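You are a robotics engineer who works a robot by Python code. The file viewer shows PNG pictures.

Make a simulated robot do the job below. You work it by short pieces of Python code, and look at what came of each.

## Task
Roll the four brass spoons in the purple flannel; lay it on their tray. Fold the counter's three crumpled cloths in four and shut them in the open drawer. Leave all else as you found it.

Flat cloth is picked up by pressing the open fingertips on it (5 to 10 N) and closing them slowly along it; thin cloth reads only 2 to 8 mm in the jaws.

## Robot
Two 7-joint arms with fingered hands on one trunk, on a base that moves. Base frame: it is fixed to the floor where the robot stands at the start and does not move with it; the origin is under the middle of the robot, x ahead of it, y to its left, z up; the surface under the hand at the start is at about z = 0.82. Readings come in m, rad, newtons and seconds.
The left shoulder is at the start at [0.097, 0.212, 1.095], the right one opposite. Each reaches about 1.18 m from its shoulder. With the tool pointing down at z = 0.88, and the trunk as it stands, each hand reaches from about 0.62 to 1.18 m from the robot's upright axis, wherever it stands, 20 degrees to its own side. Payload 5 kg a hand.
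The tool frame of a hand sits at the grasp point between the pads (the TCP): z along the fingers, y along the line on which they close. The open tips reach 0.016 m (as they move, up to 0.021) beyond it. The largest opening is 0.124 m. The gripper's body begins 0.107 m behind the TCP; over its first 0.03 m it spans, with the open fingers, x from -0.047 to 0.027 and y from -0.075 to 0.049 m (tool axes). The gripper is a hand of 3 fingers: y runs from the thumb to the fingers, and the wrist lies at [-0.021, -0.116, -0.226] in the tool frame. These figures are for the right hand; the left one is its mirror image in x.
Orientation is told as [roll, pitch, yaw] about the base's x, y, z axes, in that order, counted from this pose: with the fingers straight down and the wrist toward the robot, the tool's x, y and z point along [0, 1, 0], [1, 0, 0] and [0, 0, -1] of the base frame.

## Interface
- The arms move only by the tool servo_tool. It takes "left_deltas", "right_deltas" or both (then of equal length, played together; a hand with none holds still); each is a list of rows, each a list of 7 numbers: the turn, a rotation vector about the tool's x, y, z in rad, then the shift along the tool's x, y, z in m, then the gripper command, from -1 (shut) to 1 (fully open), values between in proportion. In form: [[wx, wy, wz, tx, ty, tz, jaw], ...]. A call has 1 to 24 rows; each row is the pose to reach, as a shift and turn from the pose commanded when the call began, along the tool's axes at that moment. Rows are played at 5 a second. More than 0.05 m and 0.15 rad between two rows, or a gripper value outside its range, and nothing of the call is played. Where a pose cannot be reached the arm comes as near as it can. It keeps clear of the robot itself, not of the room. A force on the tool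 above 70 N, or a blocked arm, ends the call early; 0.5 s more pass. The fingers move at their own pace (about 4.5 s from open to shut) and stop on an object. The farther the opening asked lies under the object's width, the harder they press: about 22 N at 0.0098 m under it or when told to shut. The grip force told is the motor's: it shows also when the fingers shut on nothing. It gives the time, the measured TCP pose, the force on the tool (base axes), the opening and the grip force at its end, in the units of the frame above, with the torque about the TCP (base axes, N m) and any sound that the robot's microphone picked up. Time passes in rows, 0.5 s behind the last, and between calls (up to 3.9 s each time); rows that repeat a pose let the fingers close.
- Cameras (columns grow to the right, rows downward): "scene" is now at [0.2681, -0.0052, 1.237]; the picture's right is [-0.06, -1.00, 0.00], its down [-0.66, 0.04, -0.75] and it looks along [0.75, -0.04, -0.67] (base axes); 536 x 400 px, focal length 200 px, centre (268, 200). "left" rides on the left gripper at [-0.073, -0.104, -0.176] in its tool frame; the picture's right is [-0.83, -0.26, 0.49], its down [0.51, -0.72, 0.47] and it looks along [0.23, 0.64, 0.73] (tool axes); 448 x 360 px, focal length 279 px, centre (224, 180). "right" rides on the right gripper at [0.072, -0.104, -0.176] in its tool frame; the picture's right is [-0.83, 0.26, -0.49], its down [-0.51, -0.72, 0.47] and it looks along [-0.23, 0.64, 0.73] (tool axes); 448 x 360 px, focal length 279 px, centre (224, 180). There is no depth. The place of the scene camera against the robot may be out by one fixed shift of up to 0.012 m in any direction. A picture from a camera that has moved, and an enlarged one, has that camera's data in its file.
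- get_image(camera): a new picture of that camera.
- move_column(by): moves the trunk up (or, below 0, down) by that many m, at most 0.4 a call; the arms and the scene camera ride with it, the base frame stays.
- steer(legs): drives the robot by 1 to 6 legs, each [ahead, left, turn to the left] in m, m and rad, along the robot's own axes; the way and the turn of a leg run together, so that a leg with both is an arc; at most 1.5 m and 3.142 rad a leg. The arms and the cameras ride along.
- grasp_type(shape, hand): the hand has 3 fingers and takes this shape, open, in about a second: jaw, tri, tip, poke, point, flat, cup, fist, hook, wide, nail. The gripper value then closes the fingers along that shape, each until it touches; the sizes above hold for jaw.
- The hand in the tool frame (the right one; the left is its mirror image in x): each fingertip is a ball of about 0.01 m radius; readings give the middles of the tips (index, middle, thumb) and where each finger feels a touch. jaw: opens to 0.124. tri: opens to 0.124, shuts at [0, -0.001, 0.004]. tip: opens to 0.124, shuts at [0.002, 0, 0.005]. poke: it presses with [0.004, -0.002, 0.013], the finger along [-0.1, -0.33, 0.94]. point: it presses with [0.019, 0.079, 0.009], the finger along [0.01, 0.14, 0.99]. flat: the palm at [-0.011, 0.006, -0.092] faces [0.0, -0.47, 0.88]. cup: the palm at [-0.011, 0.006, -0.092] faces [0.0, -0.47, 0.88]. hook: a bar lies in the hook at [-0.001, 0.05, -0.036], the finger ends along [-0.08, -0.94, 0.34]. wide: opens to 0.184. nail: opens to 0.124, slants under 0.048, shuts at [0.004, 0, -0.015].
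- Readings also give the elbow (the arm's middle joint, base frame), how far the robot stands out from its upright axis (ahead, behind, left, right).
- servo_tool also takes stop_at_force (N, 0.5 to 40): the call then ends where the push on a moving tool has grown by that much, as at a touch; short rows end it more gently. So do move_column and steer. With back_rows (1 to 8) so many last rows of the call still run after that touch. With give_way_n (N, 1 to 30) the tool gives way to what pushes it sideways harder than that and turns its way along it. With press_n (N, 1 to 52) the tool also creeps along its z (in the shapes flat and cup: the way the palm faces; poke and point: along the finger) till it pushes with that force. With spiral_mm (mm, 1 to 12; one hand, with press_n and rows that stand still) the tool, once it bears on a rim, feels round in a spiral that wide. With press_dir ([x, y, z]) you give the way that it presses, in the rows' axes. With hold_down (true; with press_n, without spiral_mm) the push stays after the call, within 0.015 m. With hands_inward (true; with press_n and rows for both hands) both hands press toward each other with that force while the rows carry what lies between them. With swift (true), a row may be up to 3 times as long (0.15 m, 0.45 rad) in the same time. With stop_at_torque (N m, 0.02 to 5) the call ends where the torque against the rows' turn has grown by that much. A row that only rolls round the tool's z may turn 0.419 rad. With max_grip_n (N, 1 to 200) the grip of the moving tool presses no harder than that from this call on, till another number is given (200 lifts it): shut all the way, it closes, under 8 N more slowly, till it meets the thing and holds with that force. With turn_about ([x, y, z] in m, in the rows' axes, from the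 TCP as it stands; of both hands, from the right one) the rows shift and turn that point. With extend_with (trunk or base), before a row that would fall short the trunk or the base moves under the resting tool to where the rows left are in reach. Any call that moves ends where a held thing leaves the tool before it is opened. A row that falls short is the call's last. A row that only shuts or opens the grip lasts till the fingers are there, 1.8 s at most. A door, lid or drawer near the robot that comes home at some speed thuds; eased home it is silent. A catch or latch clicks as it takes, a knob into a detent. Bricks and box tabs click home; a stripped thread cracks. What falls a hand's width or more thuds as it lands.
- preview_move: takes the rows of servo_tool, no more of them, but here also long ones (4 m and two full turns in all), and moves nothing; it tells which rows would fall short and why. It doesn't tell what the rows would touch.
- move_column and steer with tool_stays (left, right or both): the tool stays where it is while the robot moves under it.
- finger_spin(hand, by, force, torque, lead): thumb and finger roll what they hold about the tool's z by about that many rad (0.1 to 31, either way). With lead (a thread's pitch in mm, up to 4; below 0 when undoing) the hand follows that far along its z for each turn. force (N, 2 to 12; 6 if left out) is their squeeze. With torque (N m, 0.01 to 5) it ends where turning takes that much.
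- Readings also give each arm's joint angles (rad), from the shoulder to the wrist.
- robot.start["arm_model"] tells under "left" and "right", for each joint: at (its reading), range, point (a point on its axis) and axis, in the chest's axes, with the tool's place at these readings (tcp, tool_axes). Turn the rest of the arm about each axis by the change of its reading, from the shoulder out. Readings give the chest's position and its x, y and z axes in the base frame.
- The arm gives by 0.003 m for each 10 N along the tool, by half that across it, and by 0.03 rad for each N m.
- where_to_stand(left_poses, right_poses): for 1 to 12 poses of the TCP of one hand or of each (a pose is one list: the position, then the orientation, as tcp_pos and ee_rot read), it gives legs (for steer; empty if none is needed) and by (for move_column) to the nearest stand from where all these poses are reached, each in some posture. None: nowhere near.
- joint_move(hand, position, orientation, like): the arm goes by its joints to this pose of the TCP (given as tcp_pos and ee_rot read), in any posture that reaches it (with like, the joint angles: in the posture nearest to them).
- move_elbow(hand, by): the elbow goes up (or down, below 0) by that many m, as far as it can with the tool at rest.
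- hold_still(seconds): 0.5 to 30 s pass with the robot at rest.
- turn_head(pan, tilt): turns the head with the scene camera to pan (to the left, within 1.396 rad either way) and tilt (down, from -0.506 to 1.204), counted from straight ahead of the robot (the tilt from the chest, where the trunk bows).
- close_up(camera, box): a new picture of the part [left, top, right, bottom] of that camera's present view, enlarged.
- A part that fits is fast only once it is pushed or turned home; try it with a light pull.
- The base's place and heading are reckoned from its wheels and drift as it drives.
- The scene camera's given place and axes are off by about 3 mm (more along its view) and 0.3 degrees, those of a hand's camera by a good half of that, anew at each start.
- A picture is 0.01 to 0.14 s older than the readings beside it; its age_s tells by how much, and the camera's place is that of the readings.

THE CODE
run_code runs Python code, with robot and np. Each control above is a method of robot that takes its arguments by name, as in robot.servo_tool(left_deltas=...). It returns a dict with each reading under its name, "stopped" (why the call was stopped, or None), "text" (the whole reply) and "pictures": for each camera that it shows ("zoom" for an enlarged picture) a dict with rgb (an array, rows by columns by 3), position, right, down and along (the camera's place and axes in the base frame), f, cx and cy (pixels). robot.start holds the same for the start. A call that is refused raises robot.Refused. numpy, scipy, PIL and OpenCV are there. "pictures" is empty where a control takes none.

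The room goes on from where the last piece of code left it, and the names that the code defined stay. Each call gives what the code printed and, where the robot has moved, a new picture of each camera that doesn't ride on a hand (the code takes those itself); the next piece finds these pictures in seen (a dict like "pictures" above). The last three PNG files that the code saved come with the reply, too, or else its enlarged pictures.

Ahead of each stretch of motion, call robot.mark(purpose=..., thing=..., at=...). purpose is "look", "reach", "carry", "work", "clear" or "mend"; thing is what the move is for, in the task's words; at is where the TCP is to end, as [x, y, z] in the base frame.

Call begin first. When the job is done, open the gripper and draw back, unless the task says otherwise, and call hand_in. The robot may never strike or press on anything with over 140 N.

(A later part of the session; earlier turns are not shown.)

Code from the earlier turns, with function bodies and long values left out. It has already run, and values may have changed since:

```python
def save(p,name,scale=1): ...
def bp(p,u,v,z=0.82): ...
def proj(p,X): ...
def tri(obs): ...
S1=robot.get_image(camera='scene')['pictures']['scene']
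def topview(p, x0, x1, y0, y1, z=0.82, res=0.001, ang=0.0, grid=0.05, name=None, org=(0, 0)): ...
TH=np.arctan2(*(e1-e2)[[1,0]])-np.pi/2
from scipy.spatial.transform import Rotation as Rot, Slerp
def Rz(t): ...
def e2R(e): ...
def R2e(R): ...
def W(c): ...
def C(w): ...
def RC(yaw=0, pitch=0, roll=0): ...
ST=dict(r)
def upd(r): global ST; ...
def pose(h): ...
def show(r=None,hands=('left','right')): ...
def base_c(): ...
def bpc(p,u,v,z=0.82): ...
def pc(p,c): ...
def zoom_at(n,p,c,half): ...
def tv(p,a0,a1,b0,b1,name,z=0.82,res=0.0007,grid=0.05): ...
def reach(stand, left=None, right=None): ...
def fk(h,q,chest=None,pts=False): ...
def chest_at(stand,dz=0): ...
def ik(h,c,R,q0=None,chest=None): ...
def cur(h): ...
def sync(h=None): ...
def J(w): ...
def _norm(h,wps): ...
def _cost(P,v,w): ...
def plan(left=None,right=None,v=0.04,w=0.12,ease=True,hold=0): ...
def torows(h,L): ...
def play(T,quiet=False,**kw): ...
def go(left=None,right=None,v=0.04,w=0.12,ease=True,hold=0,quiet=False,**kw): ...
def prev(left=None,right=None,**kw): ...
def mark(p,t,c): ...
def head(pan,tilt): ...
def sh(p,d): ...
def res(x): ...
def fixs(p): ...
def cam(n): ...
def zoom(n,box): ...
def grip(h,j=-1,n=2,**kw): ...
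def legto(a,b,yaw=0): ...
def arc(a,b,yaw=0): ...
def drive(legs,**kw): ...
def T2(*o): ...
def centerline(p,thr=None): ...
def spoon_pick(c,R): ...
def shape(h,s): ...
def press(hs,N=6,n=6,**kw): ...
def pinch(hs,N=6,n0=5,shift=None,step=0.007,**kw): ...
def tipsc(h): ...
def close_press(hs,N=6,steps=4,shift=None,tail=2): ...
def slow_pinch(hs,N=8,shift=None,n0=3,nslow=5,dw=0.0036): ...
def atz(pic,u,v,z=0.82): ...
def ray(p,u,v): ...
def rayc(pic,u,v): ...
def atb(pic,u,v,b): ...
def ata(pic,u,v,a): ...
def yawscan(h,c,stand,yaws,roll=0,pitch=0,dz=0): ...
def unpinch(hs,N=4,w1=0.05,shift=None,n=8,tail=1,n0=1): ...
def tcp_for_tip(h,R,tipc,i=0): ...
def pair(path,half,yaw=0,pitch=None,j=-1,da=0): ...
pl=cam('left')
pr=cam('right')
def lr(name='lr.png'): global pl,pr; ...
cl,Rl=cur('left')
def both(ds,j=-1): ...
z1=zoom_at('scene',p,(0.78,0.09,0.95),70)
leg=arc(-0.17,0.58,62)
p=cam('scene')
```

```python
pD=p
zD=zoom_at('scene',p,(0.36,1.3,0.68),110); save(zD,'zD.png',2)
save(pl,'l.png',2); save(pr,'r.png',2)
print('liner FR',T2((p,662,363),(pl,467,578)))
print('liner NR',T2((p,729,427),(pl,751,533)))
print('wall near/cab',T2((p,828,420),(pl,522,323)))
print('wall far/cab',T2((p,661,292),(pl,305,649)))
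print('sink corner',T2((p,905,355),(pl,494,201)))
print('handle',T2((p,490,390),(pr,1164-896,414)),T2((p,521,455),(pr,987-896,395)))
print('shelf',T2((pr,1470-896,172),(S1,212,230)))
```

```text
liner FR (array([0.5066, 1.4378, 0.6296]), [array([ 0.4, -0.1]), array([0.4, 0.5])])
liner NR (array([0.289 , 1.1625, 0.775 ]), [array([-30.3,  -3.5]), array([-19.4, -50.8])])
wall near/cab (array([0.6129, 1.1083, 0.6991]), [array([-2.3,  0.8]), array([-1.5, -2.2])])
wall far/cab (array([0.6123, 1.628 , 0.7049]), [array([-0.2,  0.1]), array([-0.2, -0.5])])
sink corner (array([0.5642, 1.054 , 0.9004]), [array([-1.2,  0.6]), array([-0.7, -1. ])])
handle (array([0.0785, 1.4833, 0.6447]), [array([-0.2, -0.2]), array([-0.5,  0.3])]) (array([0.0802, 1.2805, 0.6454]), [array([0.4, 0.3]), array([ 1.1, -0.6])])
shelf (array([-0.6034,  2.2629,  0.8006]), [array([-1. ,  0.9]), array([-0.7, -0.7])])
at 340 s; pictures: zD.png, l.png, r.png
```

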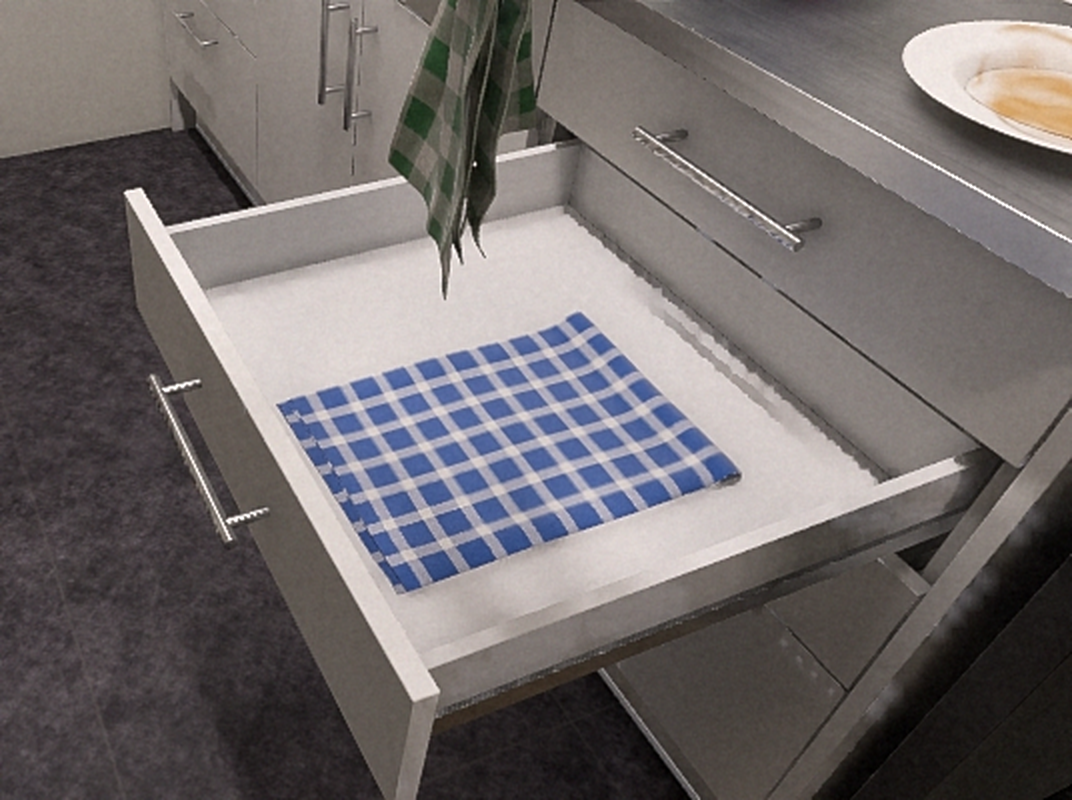

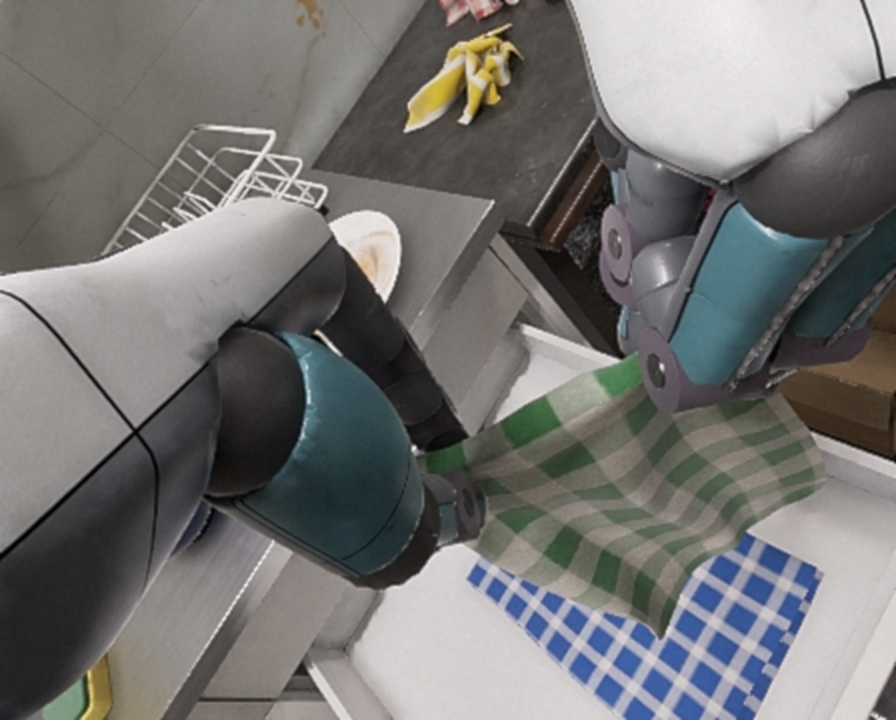

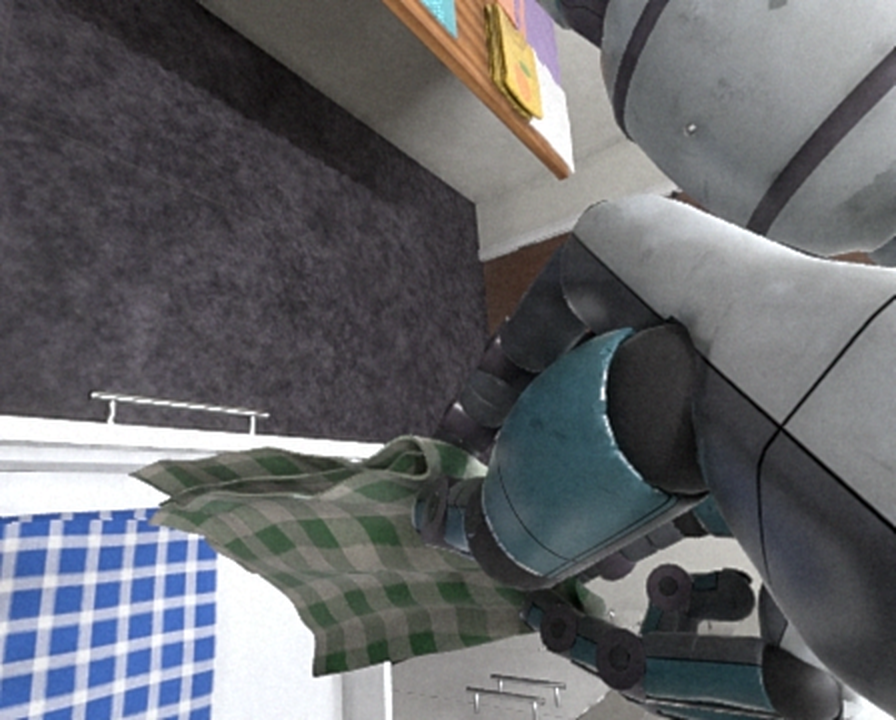

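```python
print('towel',[atz(zD,*x,0.628) for x in [(578,314),(742,476),(403,592),(277,403)]])
print('wall top',[atz(zD,*x,0.70) for x in [(578,141),(168,228),(425,660),(430,672),(975,447)]])
print('floor far',[atb(zD,*x,1.617) for x in [(566,205),(207,292)]], 'back',[ata(zD,*x,0.615) for x in [(566,205),(880,480)]])
print('front top',[atz(zD,*x,0.715) for x in [(124,190),(137,188),(413,700),(438,693)]], ata(zD,413,700,0.108),ata(zD,124,190,0.108))
print(T2((zD,403,592),(pl,824,574)),T2((zD,277,403),(pr,212,520)))
tv(zD,0.05,0.7,1.0,1.7,'tv.png',z=0.625,res=0.0008)
print(ST['trunk travel left (down, up)'],ST['stands out'])
```

```text
towel [array([0.51 , 1.439, 0.628]), array([0.508, 1.2  , 0.628]), array([0.186, 1.2  , 0.628]), array([0.177, 1.429, 0.628])]
wall top [array([0.627, 1.635, 0.7  ]), array([0.143, 1.635, 0.7  ]), array([0.145, 1.104, 0.7  ]), array([0.143, 1.096, 0.7  ]), array([0.626, 1.114, 0.7  ])]
floor far [array([0.616, 1.617, 0.63 ]), array([0.174, 1.617, 0.625])] back [array([0.615, 1.616, 0.631]), array([0.615, 1.155, 0.626])]
front top [array([0.116, 1.697, 0.715]), array([0.13 , 1.695, 0.715]), array([0.119, 1.075, 0.715]), array([0.135, 1.074, 0.715])] [0.108 1.061 0.745] [0.108 1.659 0.738]
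(array([0.1908, 1.208 , 0.6155]), [array([-0.6,  0. ]), array([-0.4, -0.5])]) (array([0.1981, 1.4606, 0.586 ]), [array([3.9, 2.9]), array([ 3.5, -2.5])])
[-0.281, 0.282] [0.89, 0.3, 0.43, 0.51]
at 340 s; pictures: tv.png
```

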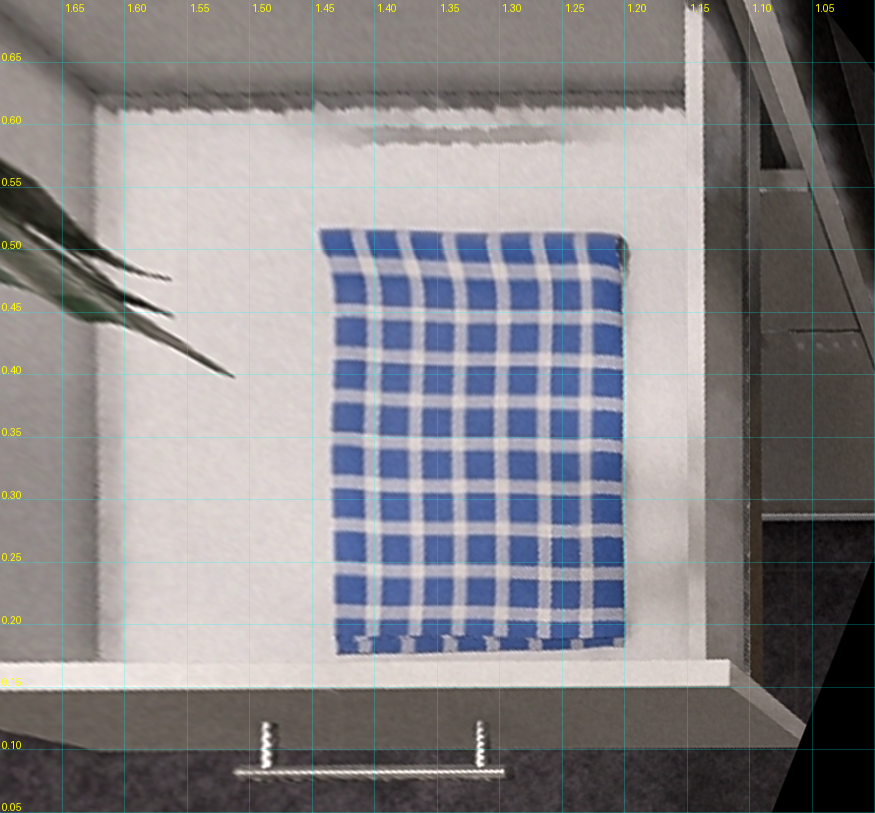

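```python
def rigid(path,j=-1):
    # path rows: (centre a,b,z, axis heading deg (right->left hand), tilt deg about that axis)
    cl,Rl=cur('left'); cr,Rr=cur('right'); m=(cl+cr)/2; d=cl-cr; h0=np.arctan2(d[1],d[0])
    Lw=[];Rw=[]
    for a,b,z,hd,tl in path:
        ax=np.array([np.cos(np.radians(hd)),np.sin(np.radians(hd)),0])
        Q=Rot.from_rotvec(ax*np.radians(tl)).as_matrix()@Rz(np.radians(hd)-h0)
        Qw=Rz(TH)@Q@Rz(-TH); c=np.array([a,b,z])
        Lw.append((c+Q@(cl-m),Qw@Rl,j)); Rw.append((c+Q@(cr-m),Qw@Rr,j))
    return dict(left=Lw,right=Rw)
def simik(P):
    for h in P:
        q=np.array(ST[h+'_joint angles'])
        for c,R,j in P[h]:
            q,e=ik(h,c,R,q); X=fk(h,q,None,True)[2]
            print(h,np.round(c,3),f'e{e:.3f} elb',C(X[3]).round(2),'wr',C(X[5]).round(2),'zdir',C(R[:,2]).round(2))
path=[(0.36,1.245,1.04,72,0),(0.46,1.235,0.93,86,0),(0.475,1.235,0.865,88,0),(0.43,1.235,0.82,88,0),(0.36,1.235,0.765,88,3),(0.28,1.235,0.69,88,9),(0.215,1.235,0.648,88,15)]
P=rigid(path); simik(P); prev(**P)
```

```text
left [0.374 1.288 1.039] e0.000 elb [-0.13  1.22  1.1 ] wr [0.26 1.33 1.27] zdir [ 0.02  0.07 -1.  ]
left [0.463 1.28  0.929] e0.000 elb [-0.07  1.19  1.06] wr [0.35 1.29 1.16] zdir [ 0.    0.07 -1.  ]
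left [0.477 1.28  0.864] e0.000 elb [-0.06  1.18  1.03] wr [0.36 1.29 1.09] zdir [ 0.    0.07 -1.  ]
left [0.432 1.28  0.819] e0.000 elb [-0.12  1.2   0.99] wr [0.32 1.29 1.05] zdir [ 0.    0.07 -1.  ]
left [0.362 1.28  0.764] e0.000 elb [-0.18  1.22  0.96] wr [0.26 1.29 1.  ] zdir [-0.05  0.07 -1.  ]
left [0.281 1.28  0.689] e0.000 elb [-0.24  1.22  0.93] wr [0.2  1.29 0.93] zdir [-0.15  0.08 -0.99]
left [0.216 1.28  0.647] e0.000 elb [-0.27  1.22  0.92] wr [0.16 1.29 0.9 ] zdir [-0.26  0.08 -0.96]
right [0.346 1.202 1.041] e0.000 elb [0.47 0.77 0.95] wr [0.43 1.09 1.25] zdir [ 0.13  0.42 -0.9 ]
right [0.457 1.19  0.931] e0.000 elb [0.47 0.74 0.91] wr [0.57 1.1  1.14] zdir [ 0.02  0.44 -0.9 ]
right [0.473 1.19  0.866] e0.000 elb [0.47 0.72 0.89] wr [0.59 1.11 1.08] zdir [ 0.01  0.44 -0.9 ]
right [0.428 1.19  0.821] e0.000 elb [0.46 0.71 0.86] wr [0.54 1.11 1.03] zdir [ 0.01  0.44 -0.9 ]
right [0.358 1.19  0.766] e0.000 elb [0.43 0.7  0.82] wr [0.48 1.11 0.97] zdir [-0.04  0.44 -0.9 ]
right [0.279 1.19  0.691] e0.000 elb [0.4  0.68 0.77] wr [0.43 1.11 0.88] zdir [-0.13  0.44 -0.89]
right [0.214 1.19  0.649] e0.000 elb [0.36 0.67 0.73] wr [0.38 1.11 0.82] zdir [-0.23  0.44 -0.87]
20 rows: every row is in reach
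left fingertips at the last pose, as now bent (base frame): [[0.621, 1.137, 0.641], [0.631, 1.145, 0.718], [0.605, 1.148, 0.648]]
right fingertips at the last pose, as now bent (base frame): [[0.574, 1.061, 0.646], [0.595, 1.033, 0.716], [0.595, 1.058, 0.643]]
at 340 s; pictures: scene
```

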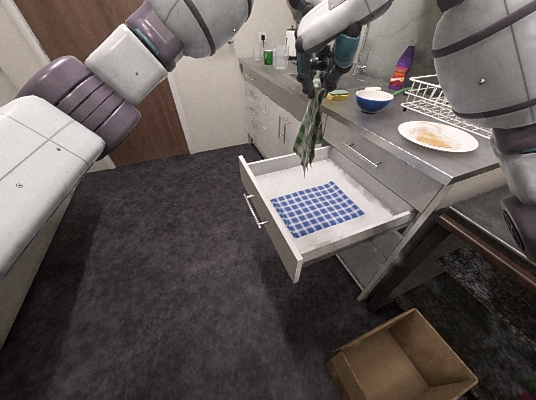

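```python
mark('carry','green cloth',(0.215,1.28,0.648))
go(**rigid(path[:3]),v=0.035)
p=cam('scene'); save(zoom_at('scene',p,(0.42,1.22,0.76),120),'z1.png',2); lr()
```

```text
t 342.9 stopped None
  left c [0.4757 1.2801 0.8649] rpy [ 3.9  0.  -0.9] F [-0.2  0.5  0.4] w 0.0061 g 22.3 elb [-0.06  1.18  1.03] q [ 2.03 -0.01 -1.24  0.95  1.31 -1.1  -0.23]
  right c [0.4732 1.1902 0.8658] rpy [-25.8  -0.1 178.7] F [ 0.   0.2 -0.3] w 0.0037 g 9.7 elb [0.47 0.72 0.9 ] q [ 1.56  0.72 -0.47  1.4   1.66 -1.7  -1.7 ]
  > left joints allow a turn about the tool's z of: [0.524, -1.222]
  > right joints allow a turn about the tool's z of: [3.316, -1.571]
at 344 s; pictures: scene, z1.png, lr.png
```

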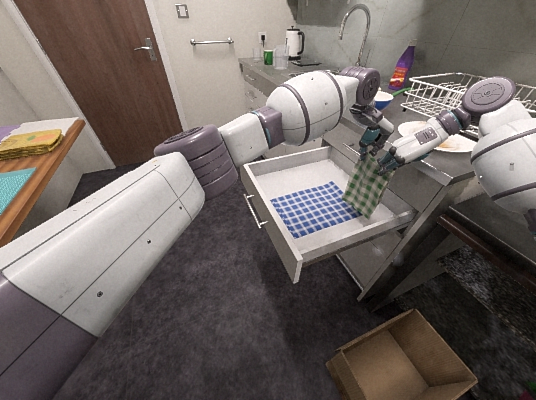

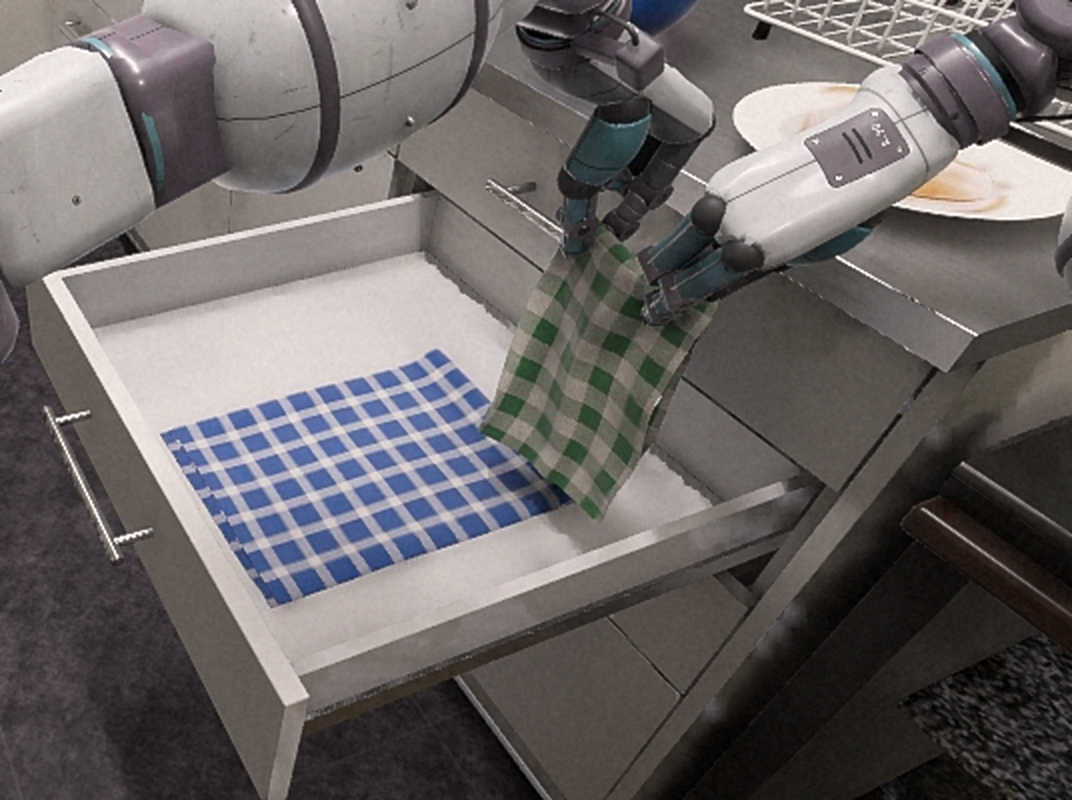

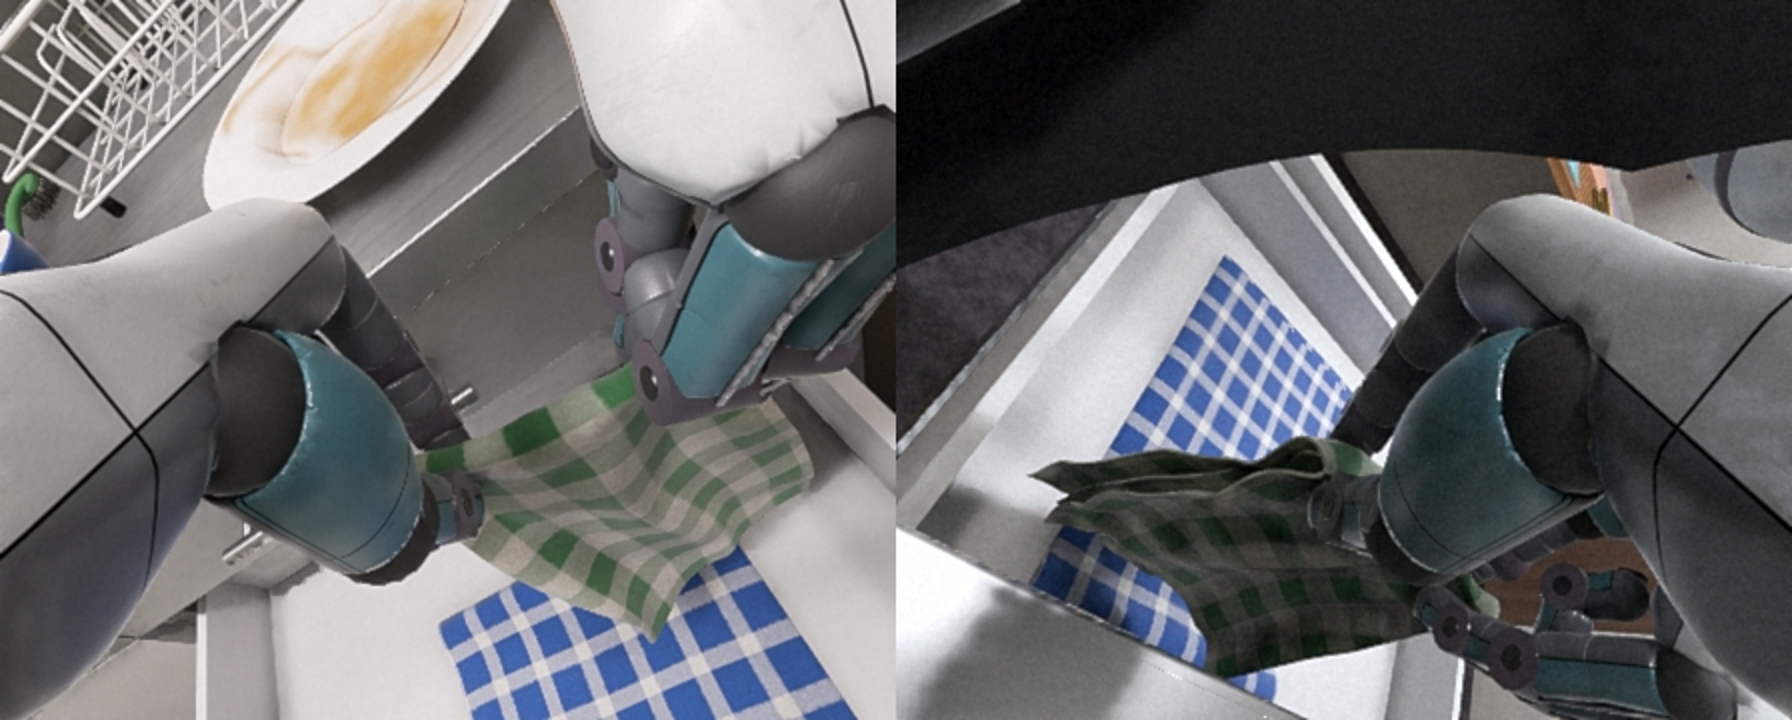

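```python
path2=[(0.435,1.23,0.825,88,0),(0.365,1.228,0.768,88,3),(0.285,1.226,0.695,88,9),(0.225,1.225,0.654,88,15)]
go(**rigid(path2),v=0.022)
p=cam('scene'); save(zoom_at('scene',p,(0.32,1.22,0.66),90),'z1.png',2); lr()
```

```text
t 347.4 stopped None
  left c [0.2264 1.2697 0.6526] rpy [ 4.2 14.8 -1.2] F [ 0.6  0.3 -0.1] w 0.0061 g 22.1 elb [-0.27  1.22  0.93] q [ 1.81  0.42 -1.41  1.48  1.18 -1.15 -0.09]
  right c [0.2226 1.1801 0.6549] rpy [-26.1 -15.1 178.3] F [0.3 0.  0. ] w 0.0027 g 9.7 elb [0.38 0.66 0.74] q [ 1.11  0.57 -0.52  1.68  1.61 -1.32 -1.61]
  > left joints allow a turn about the tool's z of: [2.618, -1.222]
  > right joints allow a turn about the tool's z of: [3.665, -3.316]
at 348 s; pictures: scene, z1.png, lr.png
```

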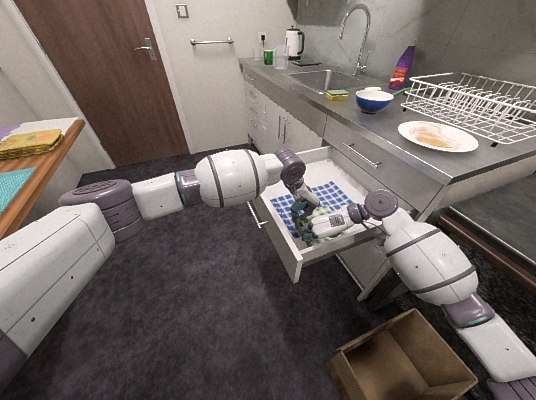

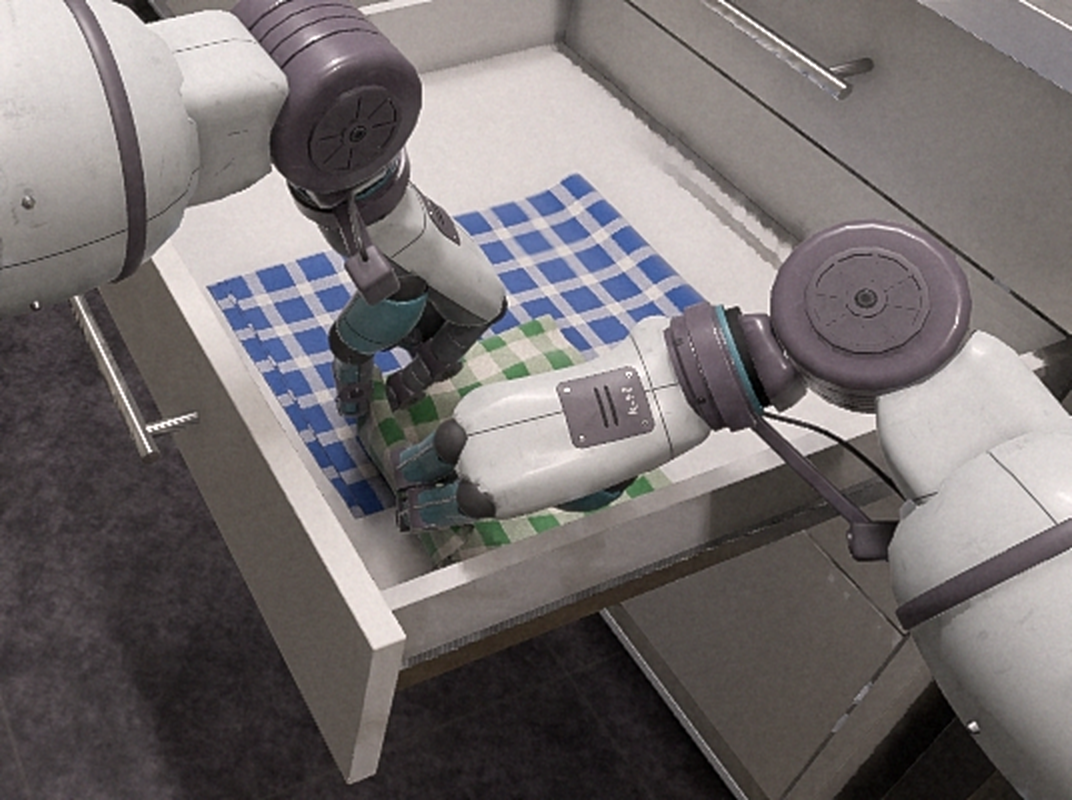

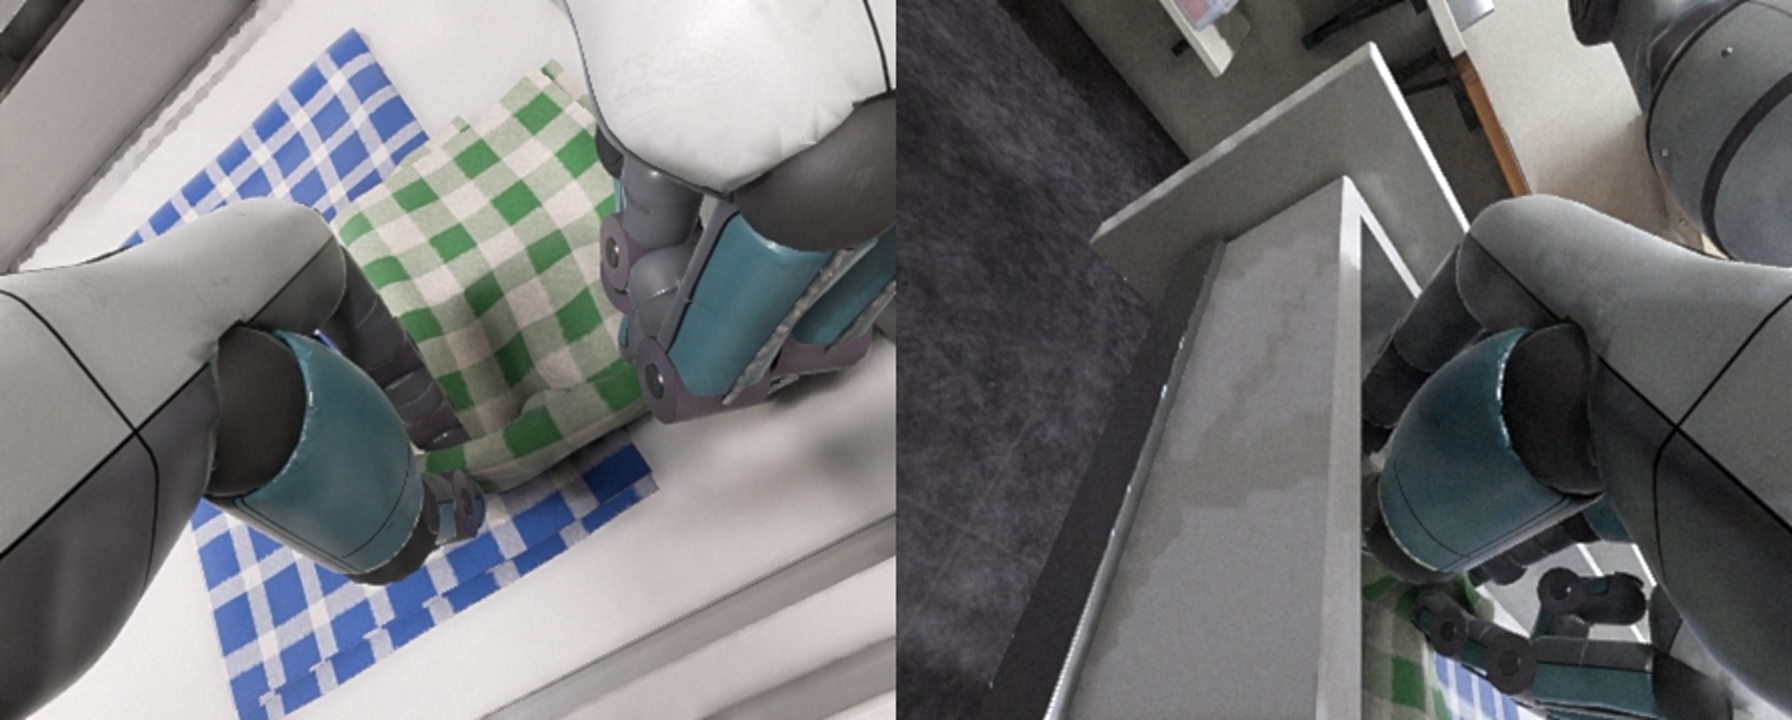

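```python
mark('clear','green cloth',(0.25,1.3,0.95))
cl,Rl=cur('left'); cr,Rr=cur('right')
T={'left':[],'right':[]}
for k in range(1,6):
    d=np.array([-0.004*k,0,0.001*k]); j=J(0.006+0.0055*k)
    T['left'].append((cl+d,Rl,j)); T['right'].append((cr+d,Rr,j))
play(T,quiet=True)
go(left=[(cl+[-0.024,0,0.04],Rl,J(0.04)),(cl+[-0.02,0.01,0.14],RC(5,8,0),J(0.047)),((0.14,1.33,0.93),RC(25,0,0),J(0.047))],
   right=[(cr+[-0.024,0,0.04],Rr,J(0.04)),(cr+[-0.01,-0.005,0.14],RC(170,-8,-20),J(0.047)),((0.28,1.10,0.95),RC(130,0,-5),J(0.047))],v=0.04)
p=cam('scene'); zD=zoom_at('scene',p,(0.32,1.22,0.64),70); save(zD,'z1.png',2); lr()
```

```text
t 351.7 stopped None
  left c [0.1401 1.3303 0.9302] rpy [-0.2 -0.1 25.1] F [0.3 0.6 0.3] w 0.0449 g 0.1 elb [-0.4   1.24  1.03] q [ 2.01  0.71 -1.18  1.79  1.24 -1.26  0.39]
  right c [0.2796 1.1005 0.9497] rpy [ -4.8   0.1 130.2] F [-0.2  0.3 -0.2] w 0.0456 g 0.1 elb [0.48 0.7  0.89] q [ 1.52  0.76 -0.46  2.07  1.43 -1.64 -0.23]
  > left joints allow a turn about the tool's z of: [3.142, -2.793]
  > right joints allow a turn about the tool's z of: [2.967, -2.967]
at 352 s; pictures: scene, z1.png, lr.png
```

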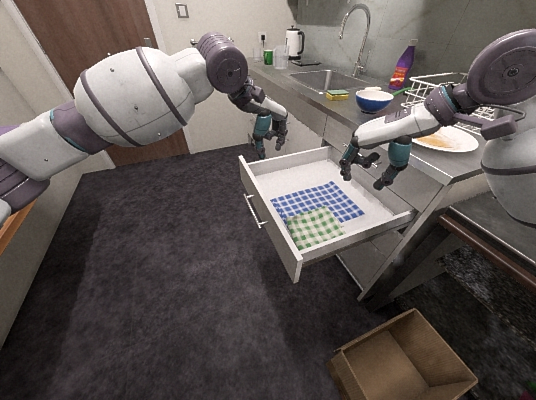

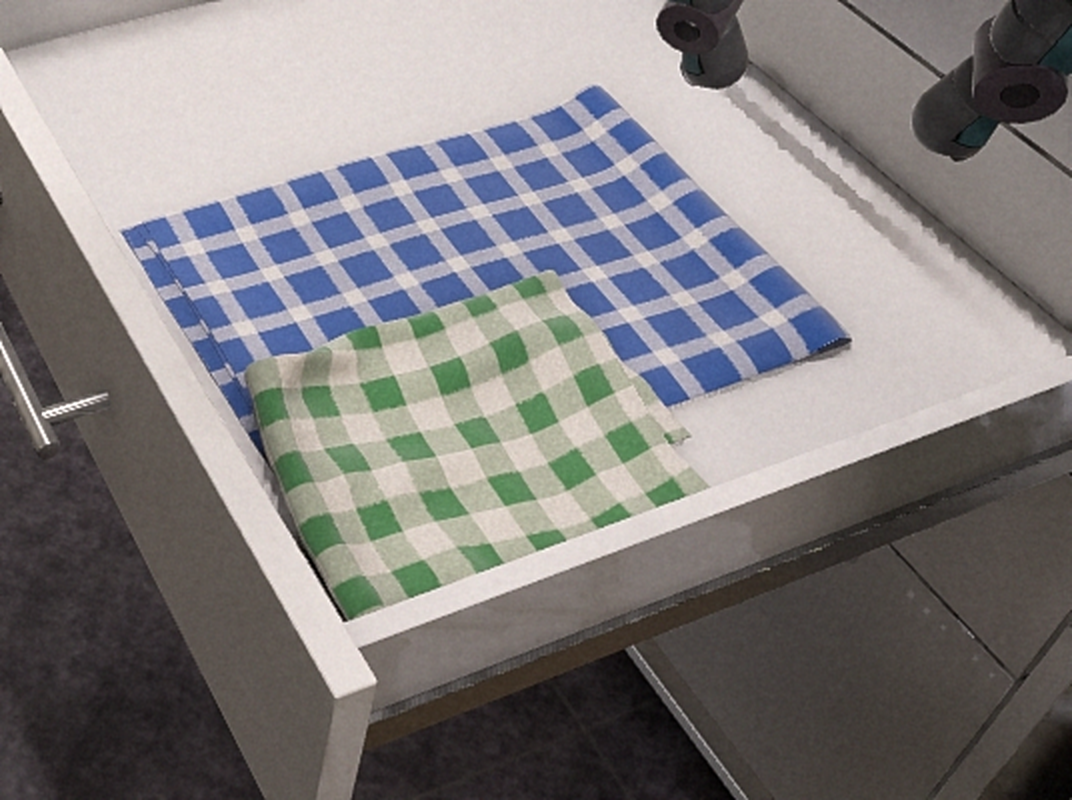

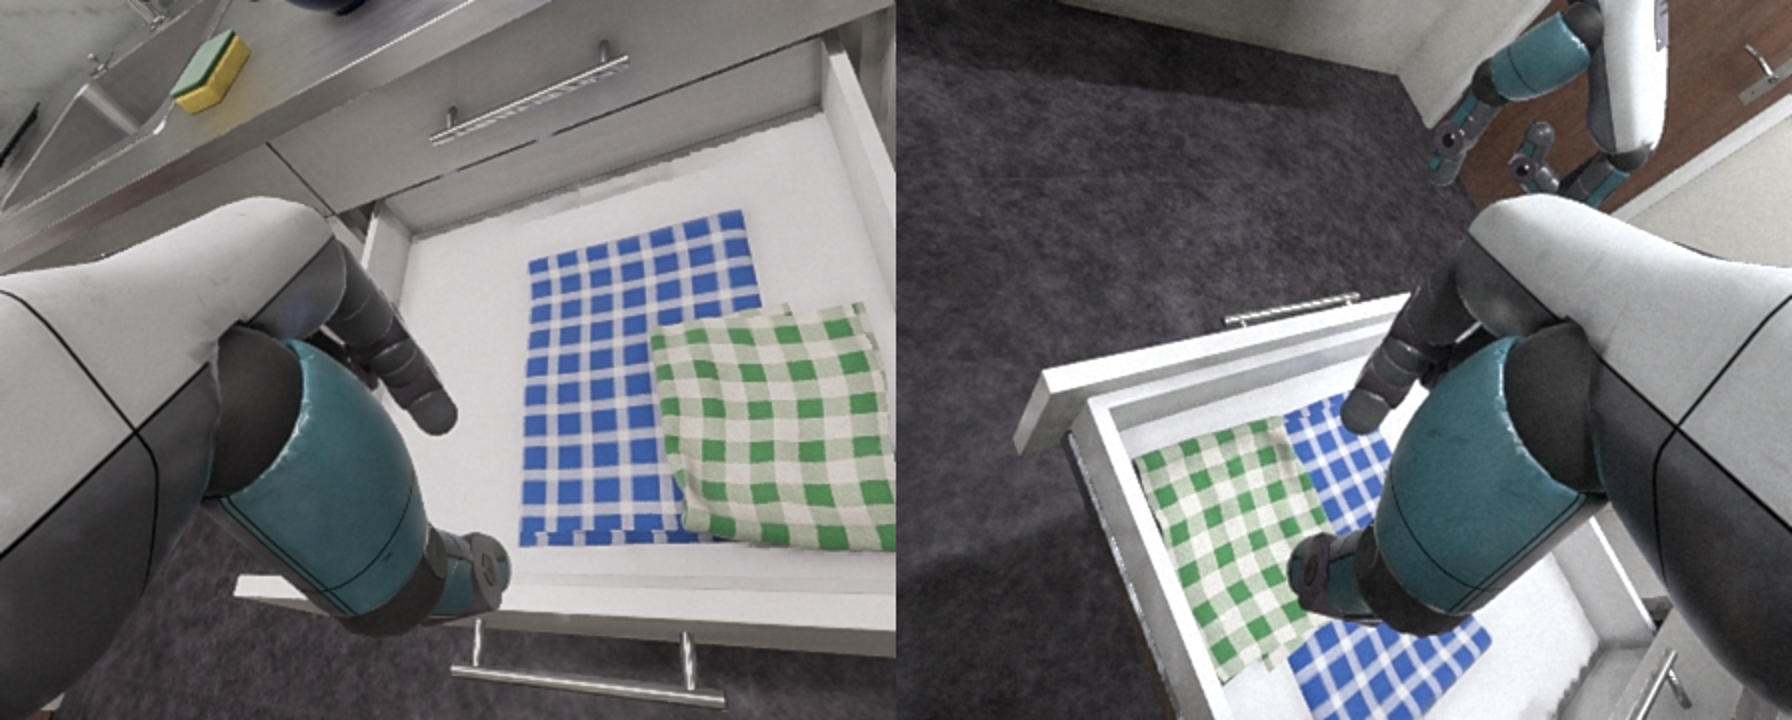

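```python
z=zoom_at('left',pl,(0.30,1.22,0.63),95); save(z,'z1.png',2)
z2=zoom_at('right',pr,(0.33,1.18,0.63),90); save(z2,'z2.png',2)
tv(pl,0.12,0.55,1.08,1.5,'tv.png',z=0.63,res=0.0005)
```

```text
at 352 s; pictures: z1.png, z2.png, tv.png
```

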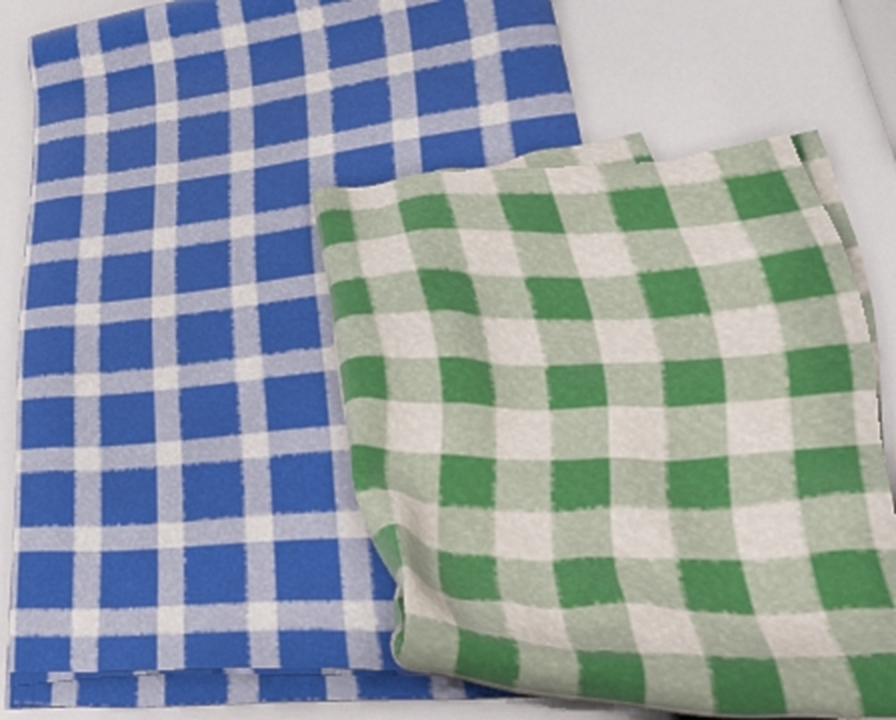

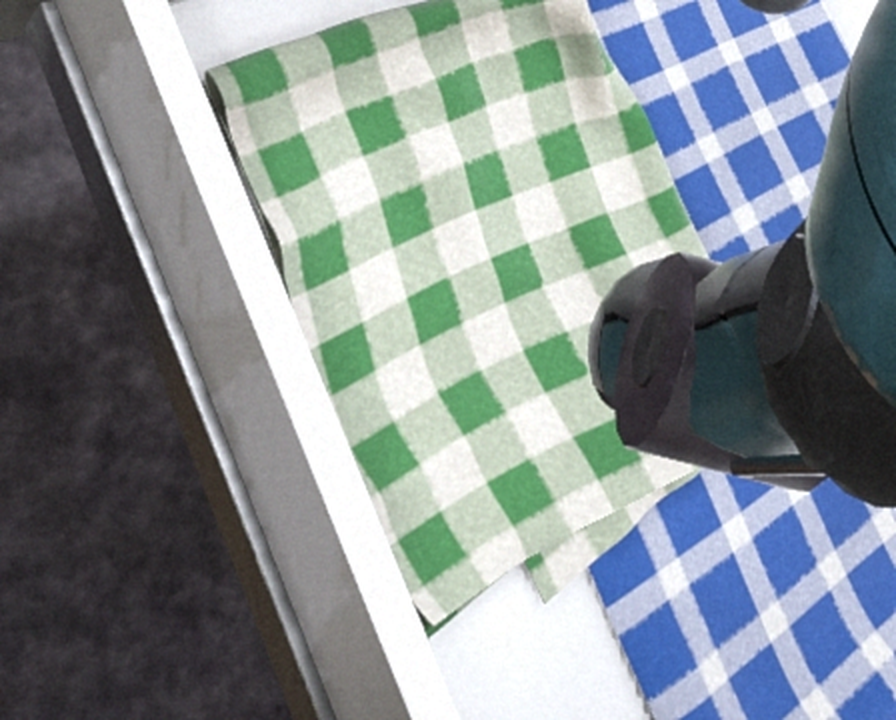

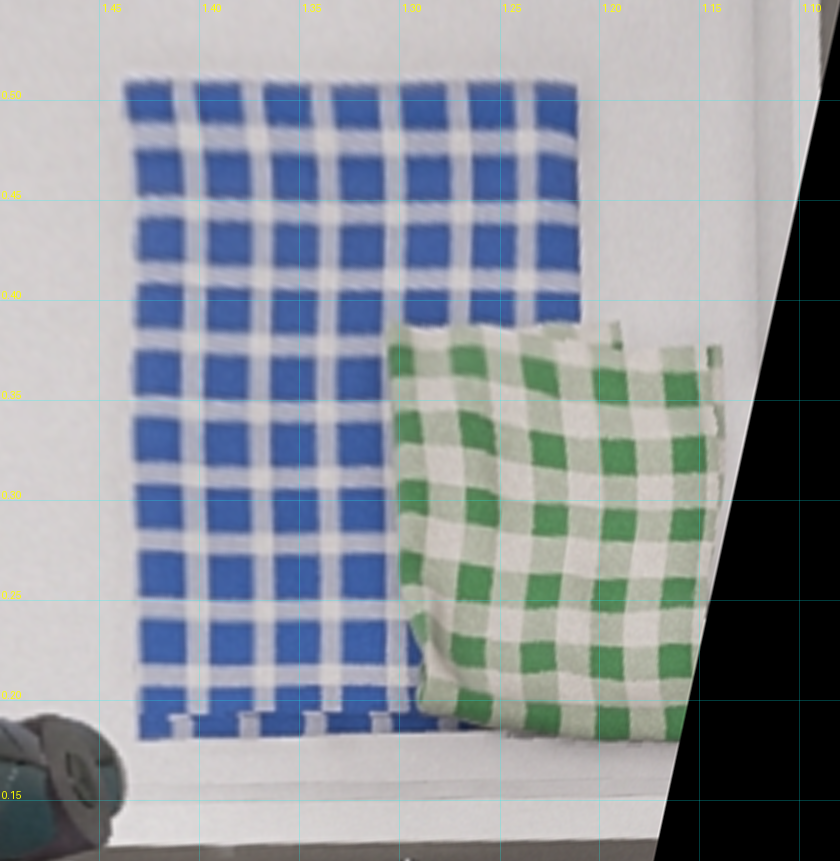

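```python
print({k:v for k,v in ST.items() if 'cut' in k})
mark('reach','red cloth',(0.92,0.42,0.9))
r=drive([arc(-0.03,0.16,0)]); print(r['text'][:400])
head(0.15,0.72)
p=cam('scene'); zr=zoom_at('scene',p,(0.99,0.53,0.84),45); save(zr,'zr.png',2); lr()
```

```text
{'cut short': 'leg 1'}
t 357.6 stopped stopped in leg 1: the robot was blocked (the scanner: something stands in an arm's way); the commanded pose is now the measured one
  left c [0.4183 1.1161 0.9305] rpy [-0.1  0.   8.7] F [0.3 0.5 0.1] w 0.0449 g 0.2 elb [-0.12  1.18  1.03] q [ 2.01  0.71 -1.18  1.79  1.24 -1.26  0.39]
  right c [0.4879 0.8559 0.9498] rpy [ -4.9   0.2 113.9] F [-0.   0.3 -0.1] w 0.0456 g 0.1 elb [0.56 0.41 0.89] q [ 1.52  0.76 -0.46  2.07  1.43 -1.64 -0.23]
  > stops so far: 1
  > stopped in leg 1: the robot was blocked (the scanner: something stands in an arm's way); the commanded pose is now the measured one
base [-0.093   0.4912  0.8026]
time: 357.6
left_tcp_pos: [0.7534, 0.9236, 0.9305]
left_ee_rot: [-0.002, 0.0, -0.173]
left_contact_force: [0.4, 0.4, 0.1]
left_ft_torque: [-0.07, 0.06, -0.05]
left_width: 0.0449
left_finger_force: 0.2
left_shape: tip
left_fingertips: [[-0.0015, 0.033, 0.0048], [0.0121, -0.0043, -0.0562], [-0.0001, -0.0341, 0.0041]]
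left_joint angles: [2.007, 0.709, -1.182, 1.792, 1.243, -1.258, 0.393]
left_elbow:
at 359 s; pictures: scene, zr.png, lr.png
```

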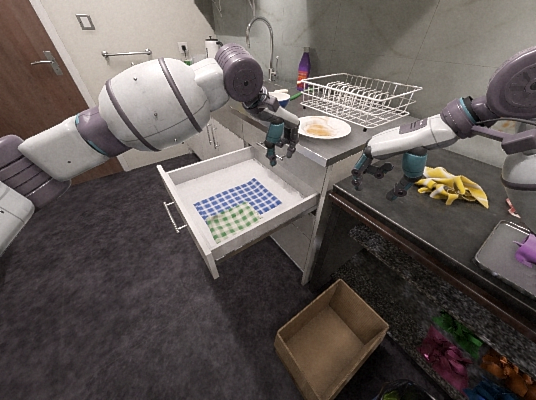

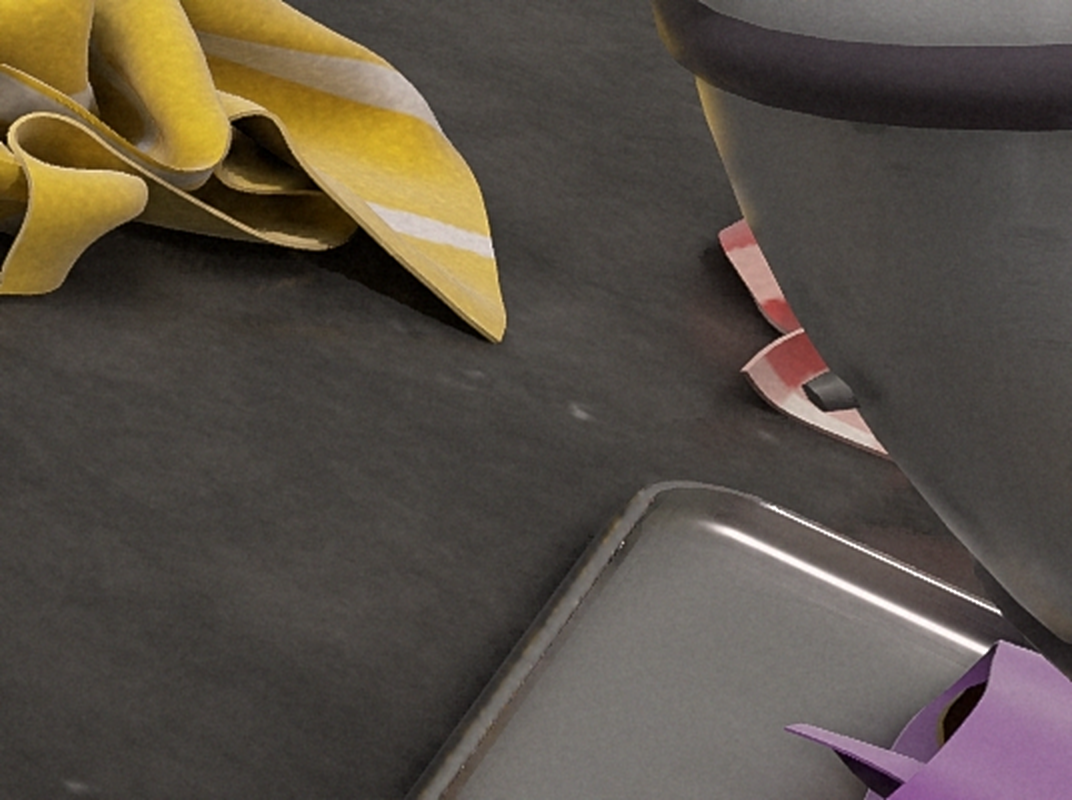

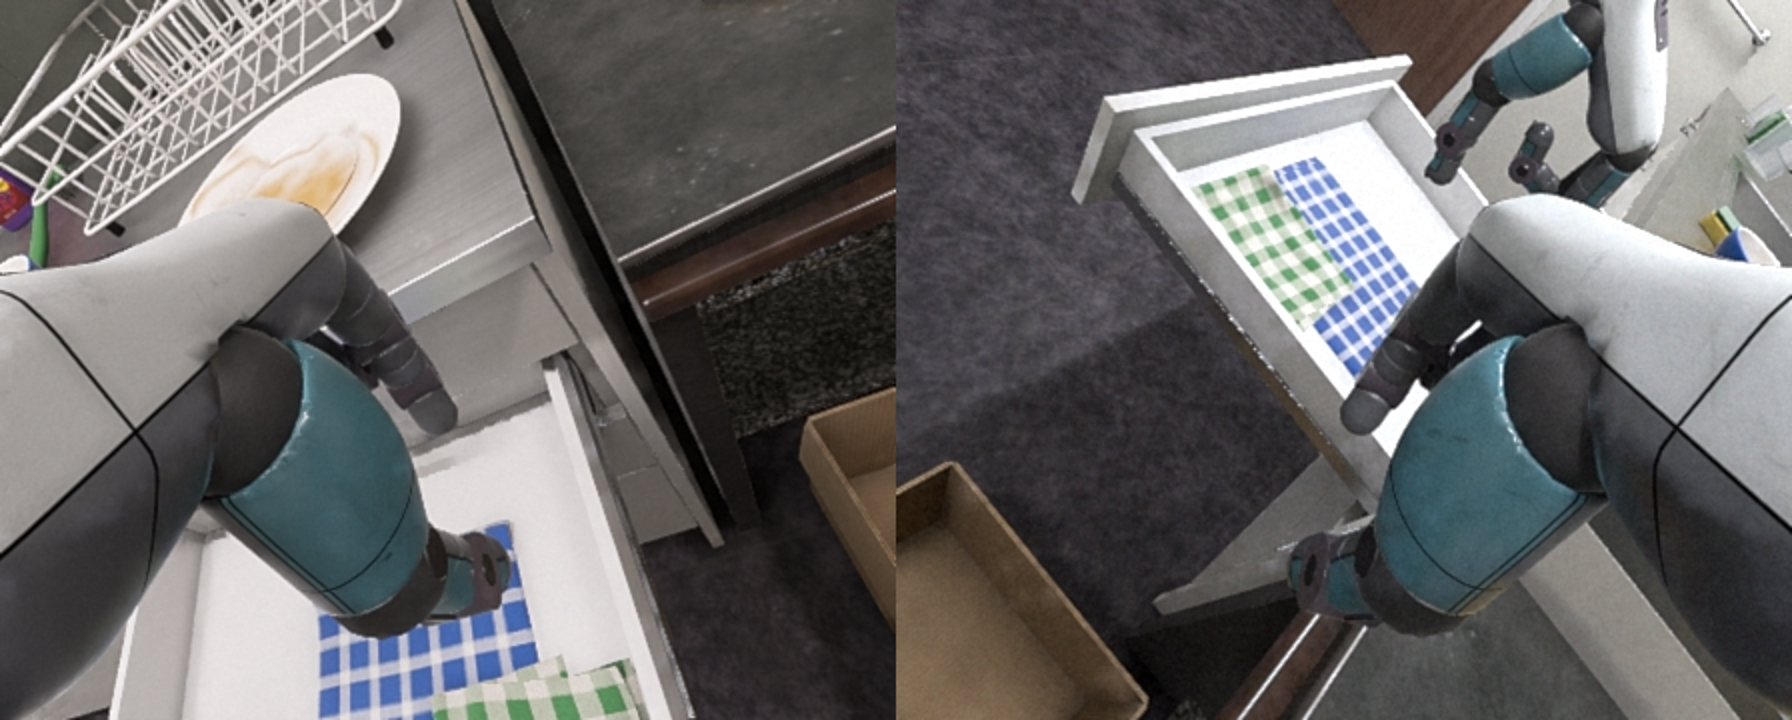

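```python
z=zoom_at('scene',p,(0.75,0.58,0.84),30); save(z,'z1.png',2)
zy2=zoom_at('scene',p,(0.87,0.79,0.84),45); save(zy2,'z2.png',2); pY=p
mark('mend','red cloth',cur('right')[0])
r=upd(robot.move_elbow(hand='right',by=0.10)); sync(); show(r,('right',))
```

```text
t 359.8 stopped None
  right c [0.4875 0.8559 0.95  ] rpy [ -5.1   0.3 113.8] F [0.  0.2 0.1] w 0.0456 g 0.0 elb [0.59 0.36 0.98] q [ 1.74  0.96 -0.8   2.07  1.56 -1.38 -0.21]
  > stops so far: 1
at 360 s; pictures: scene, z1.png, z2.png
```

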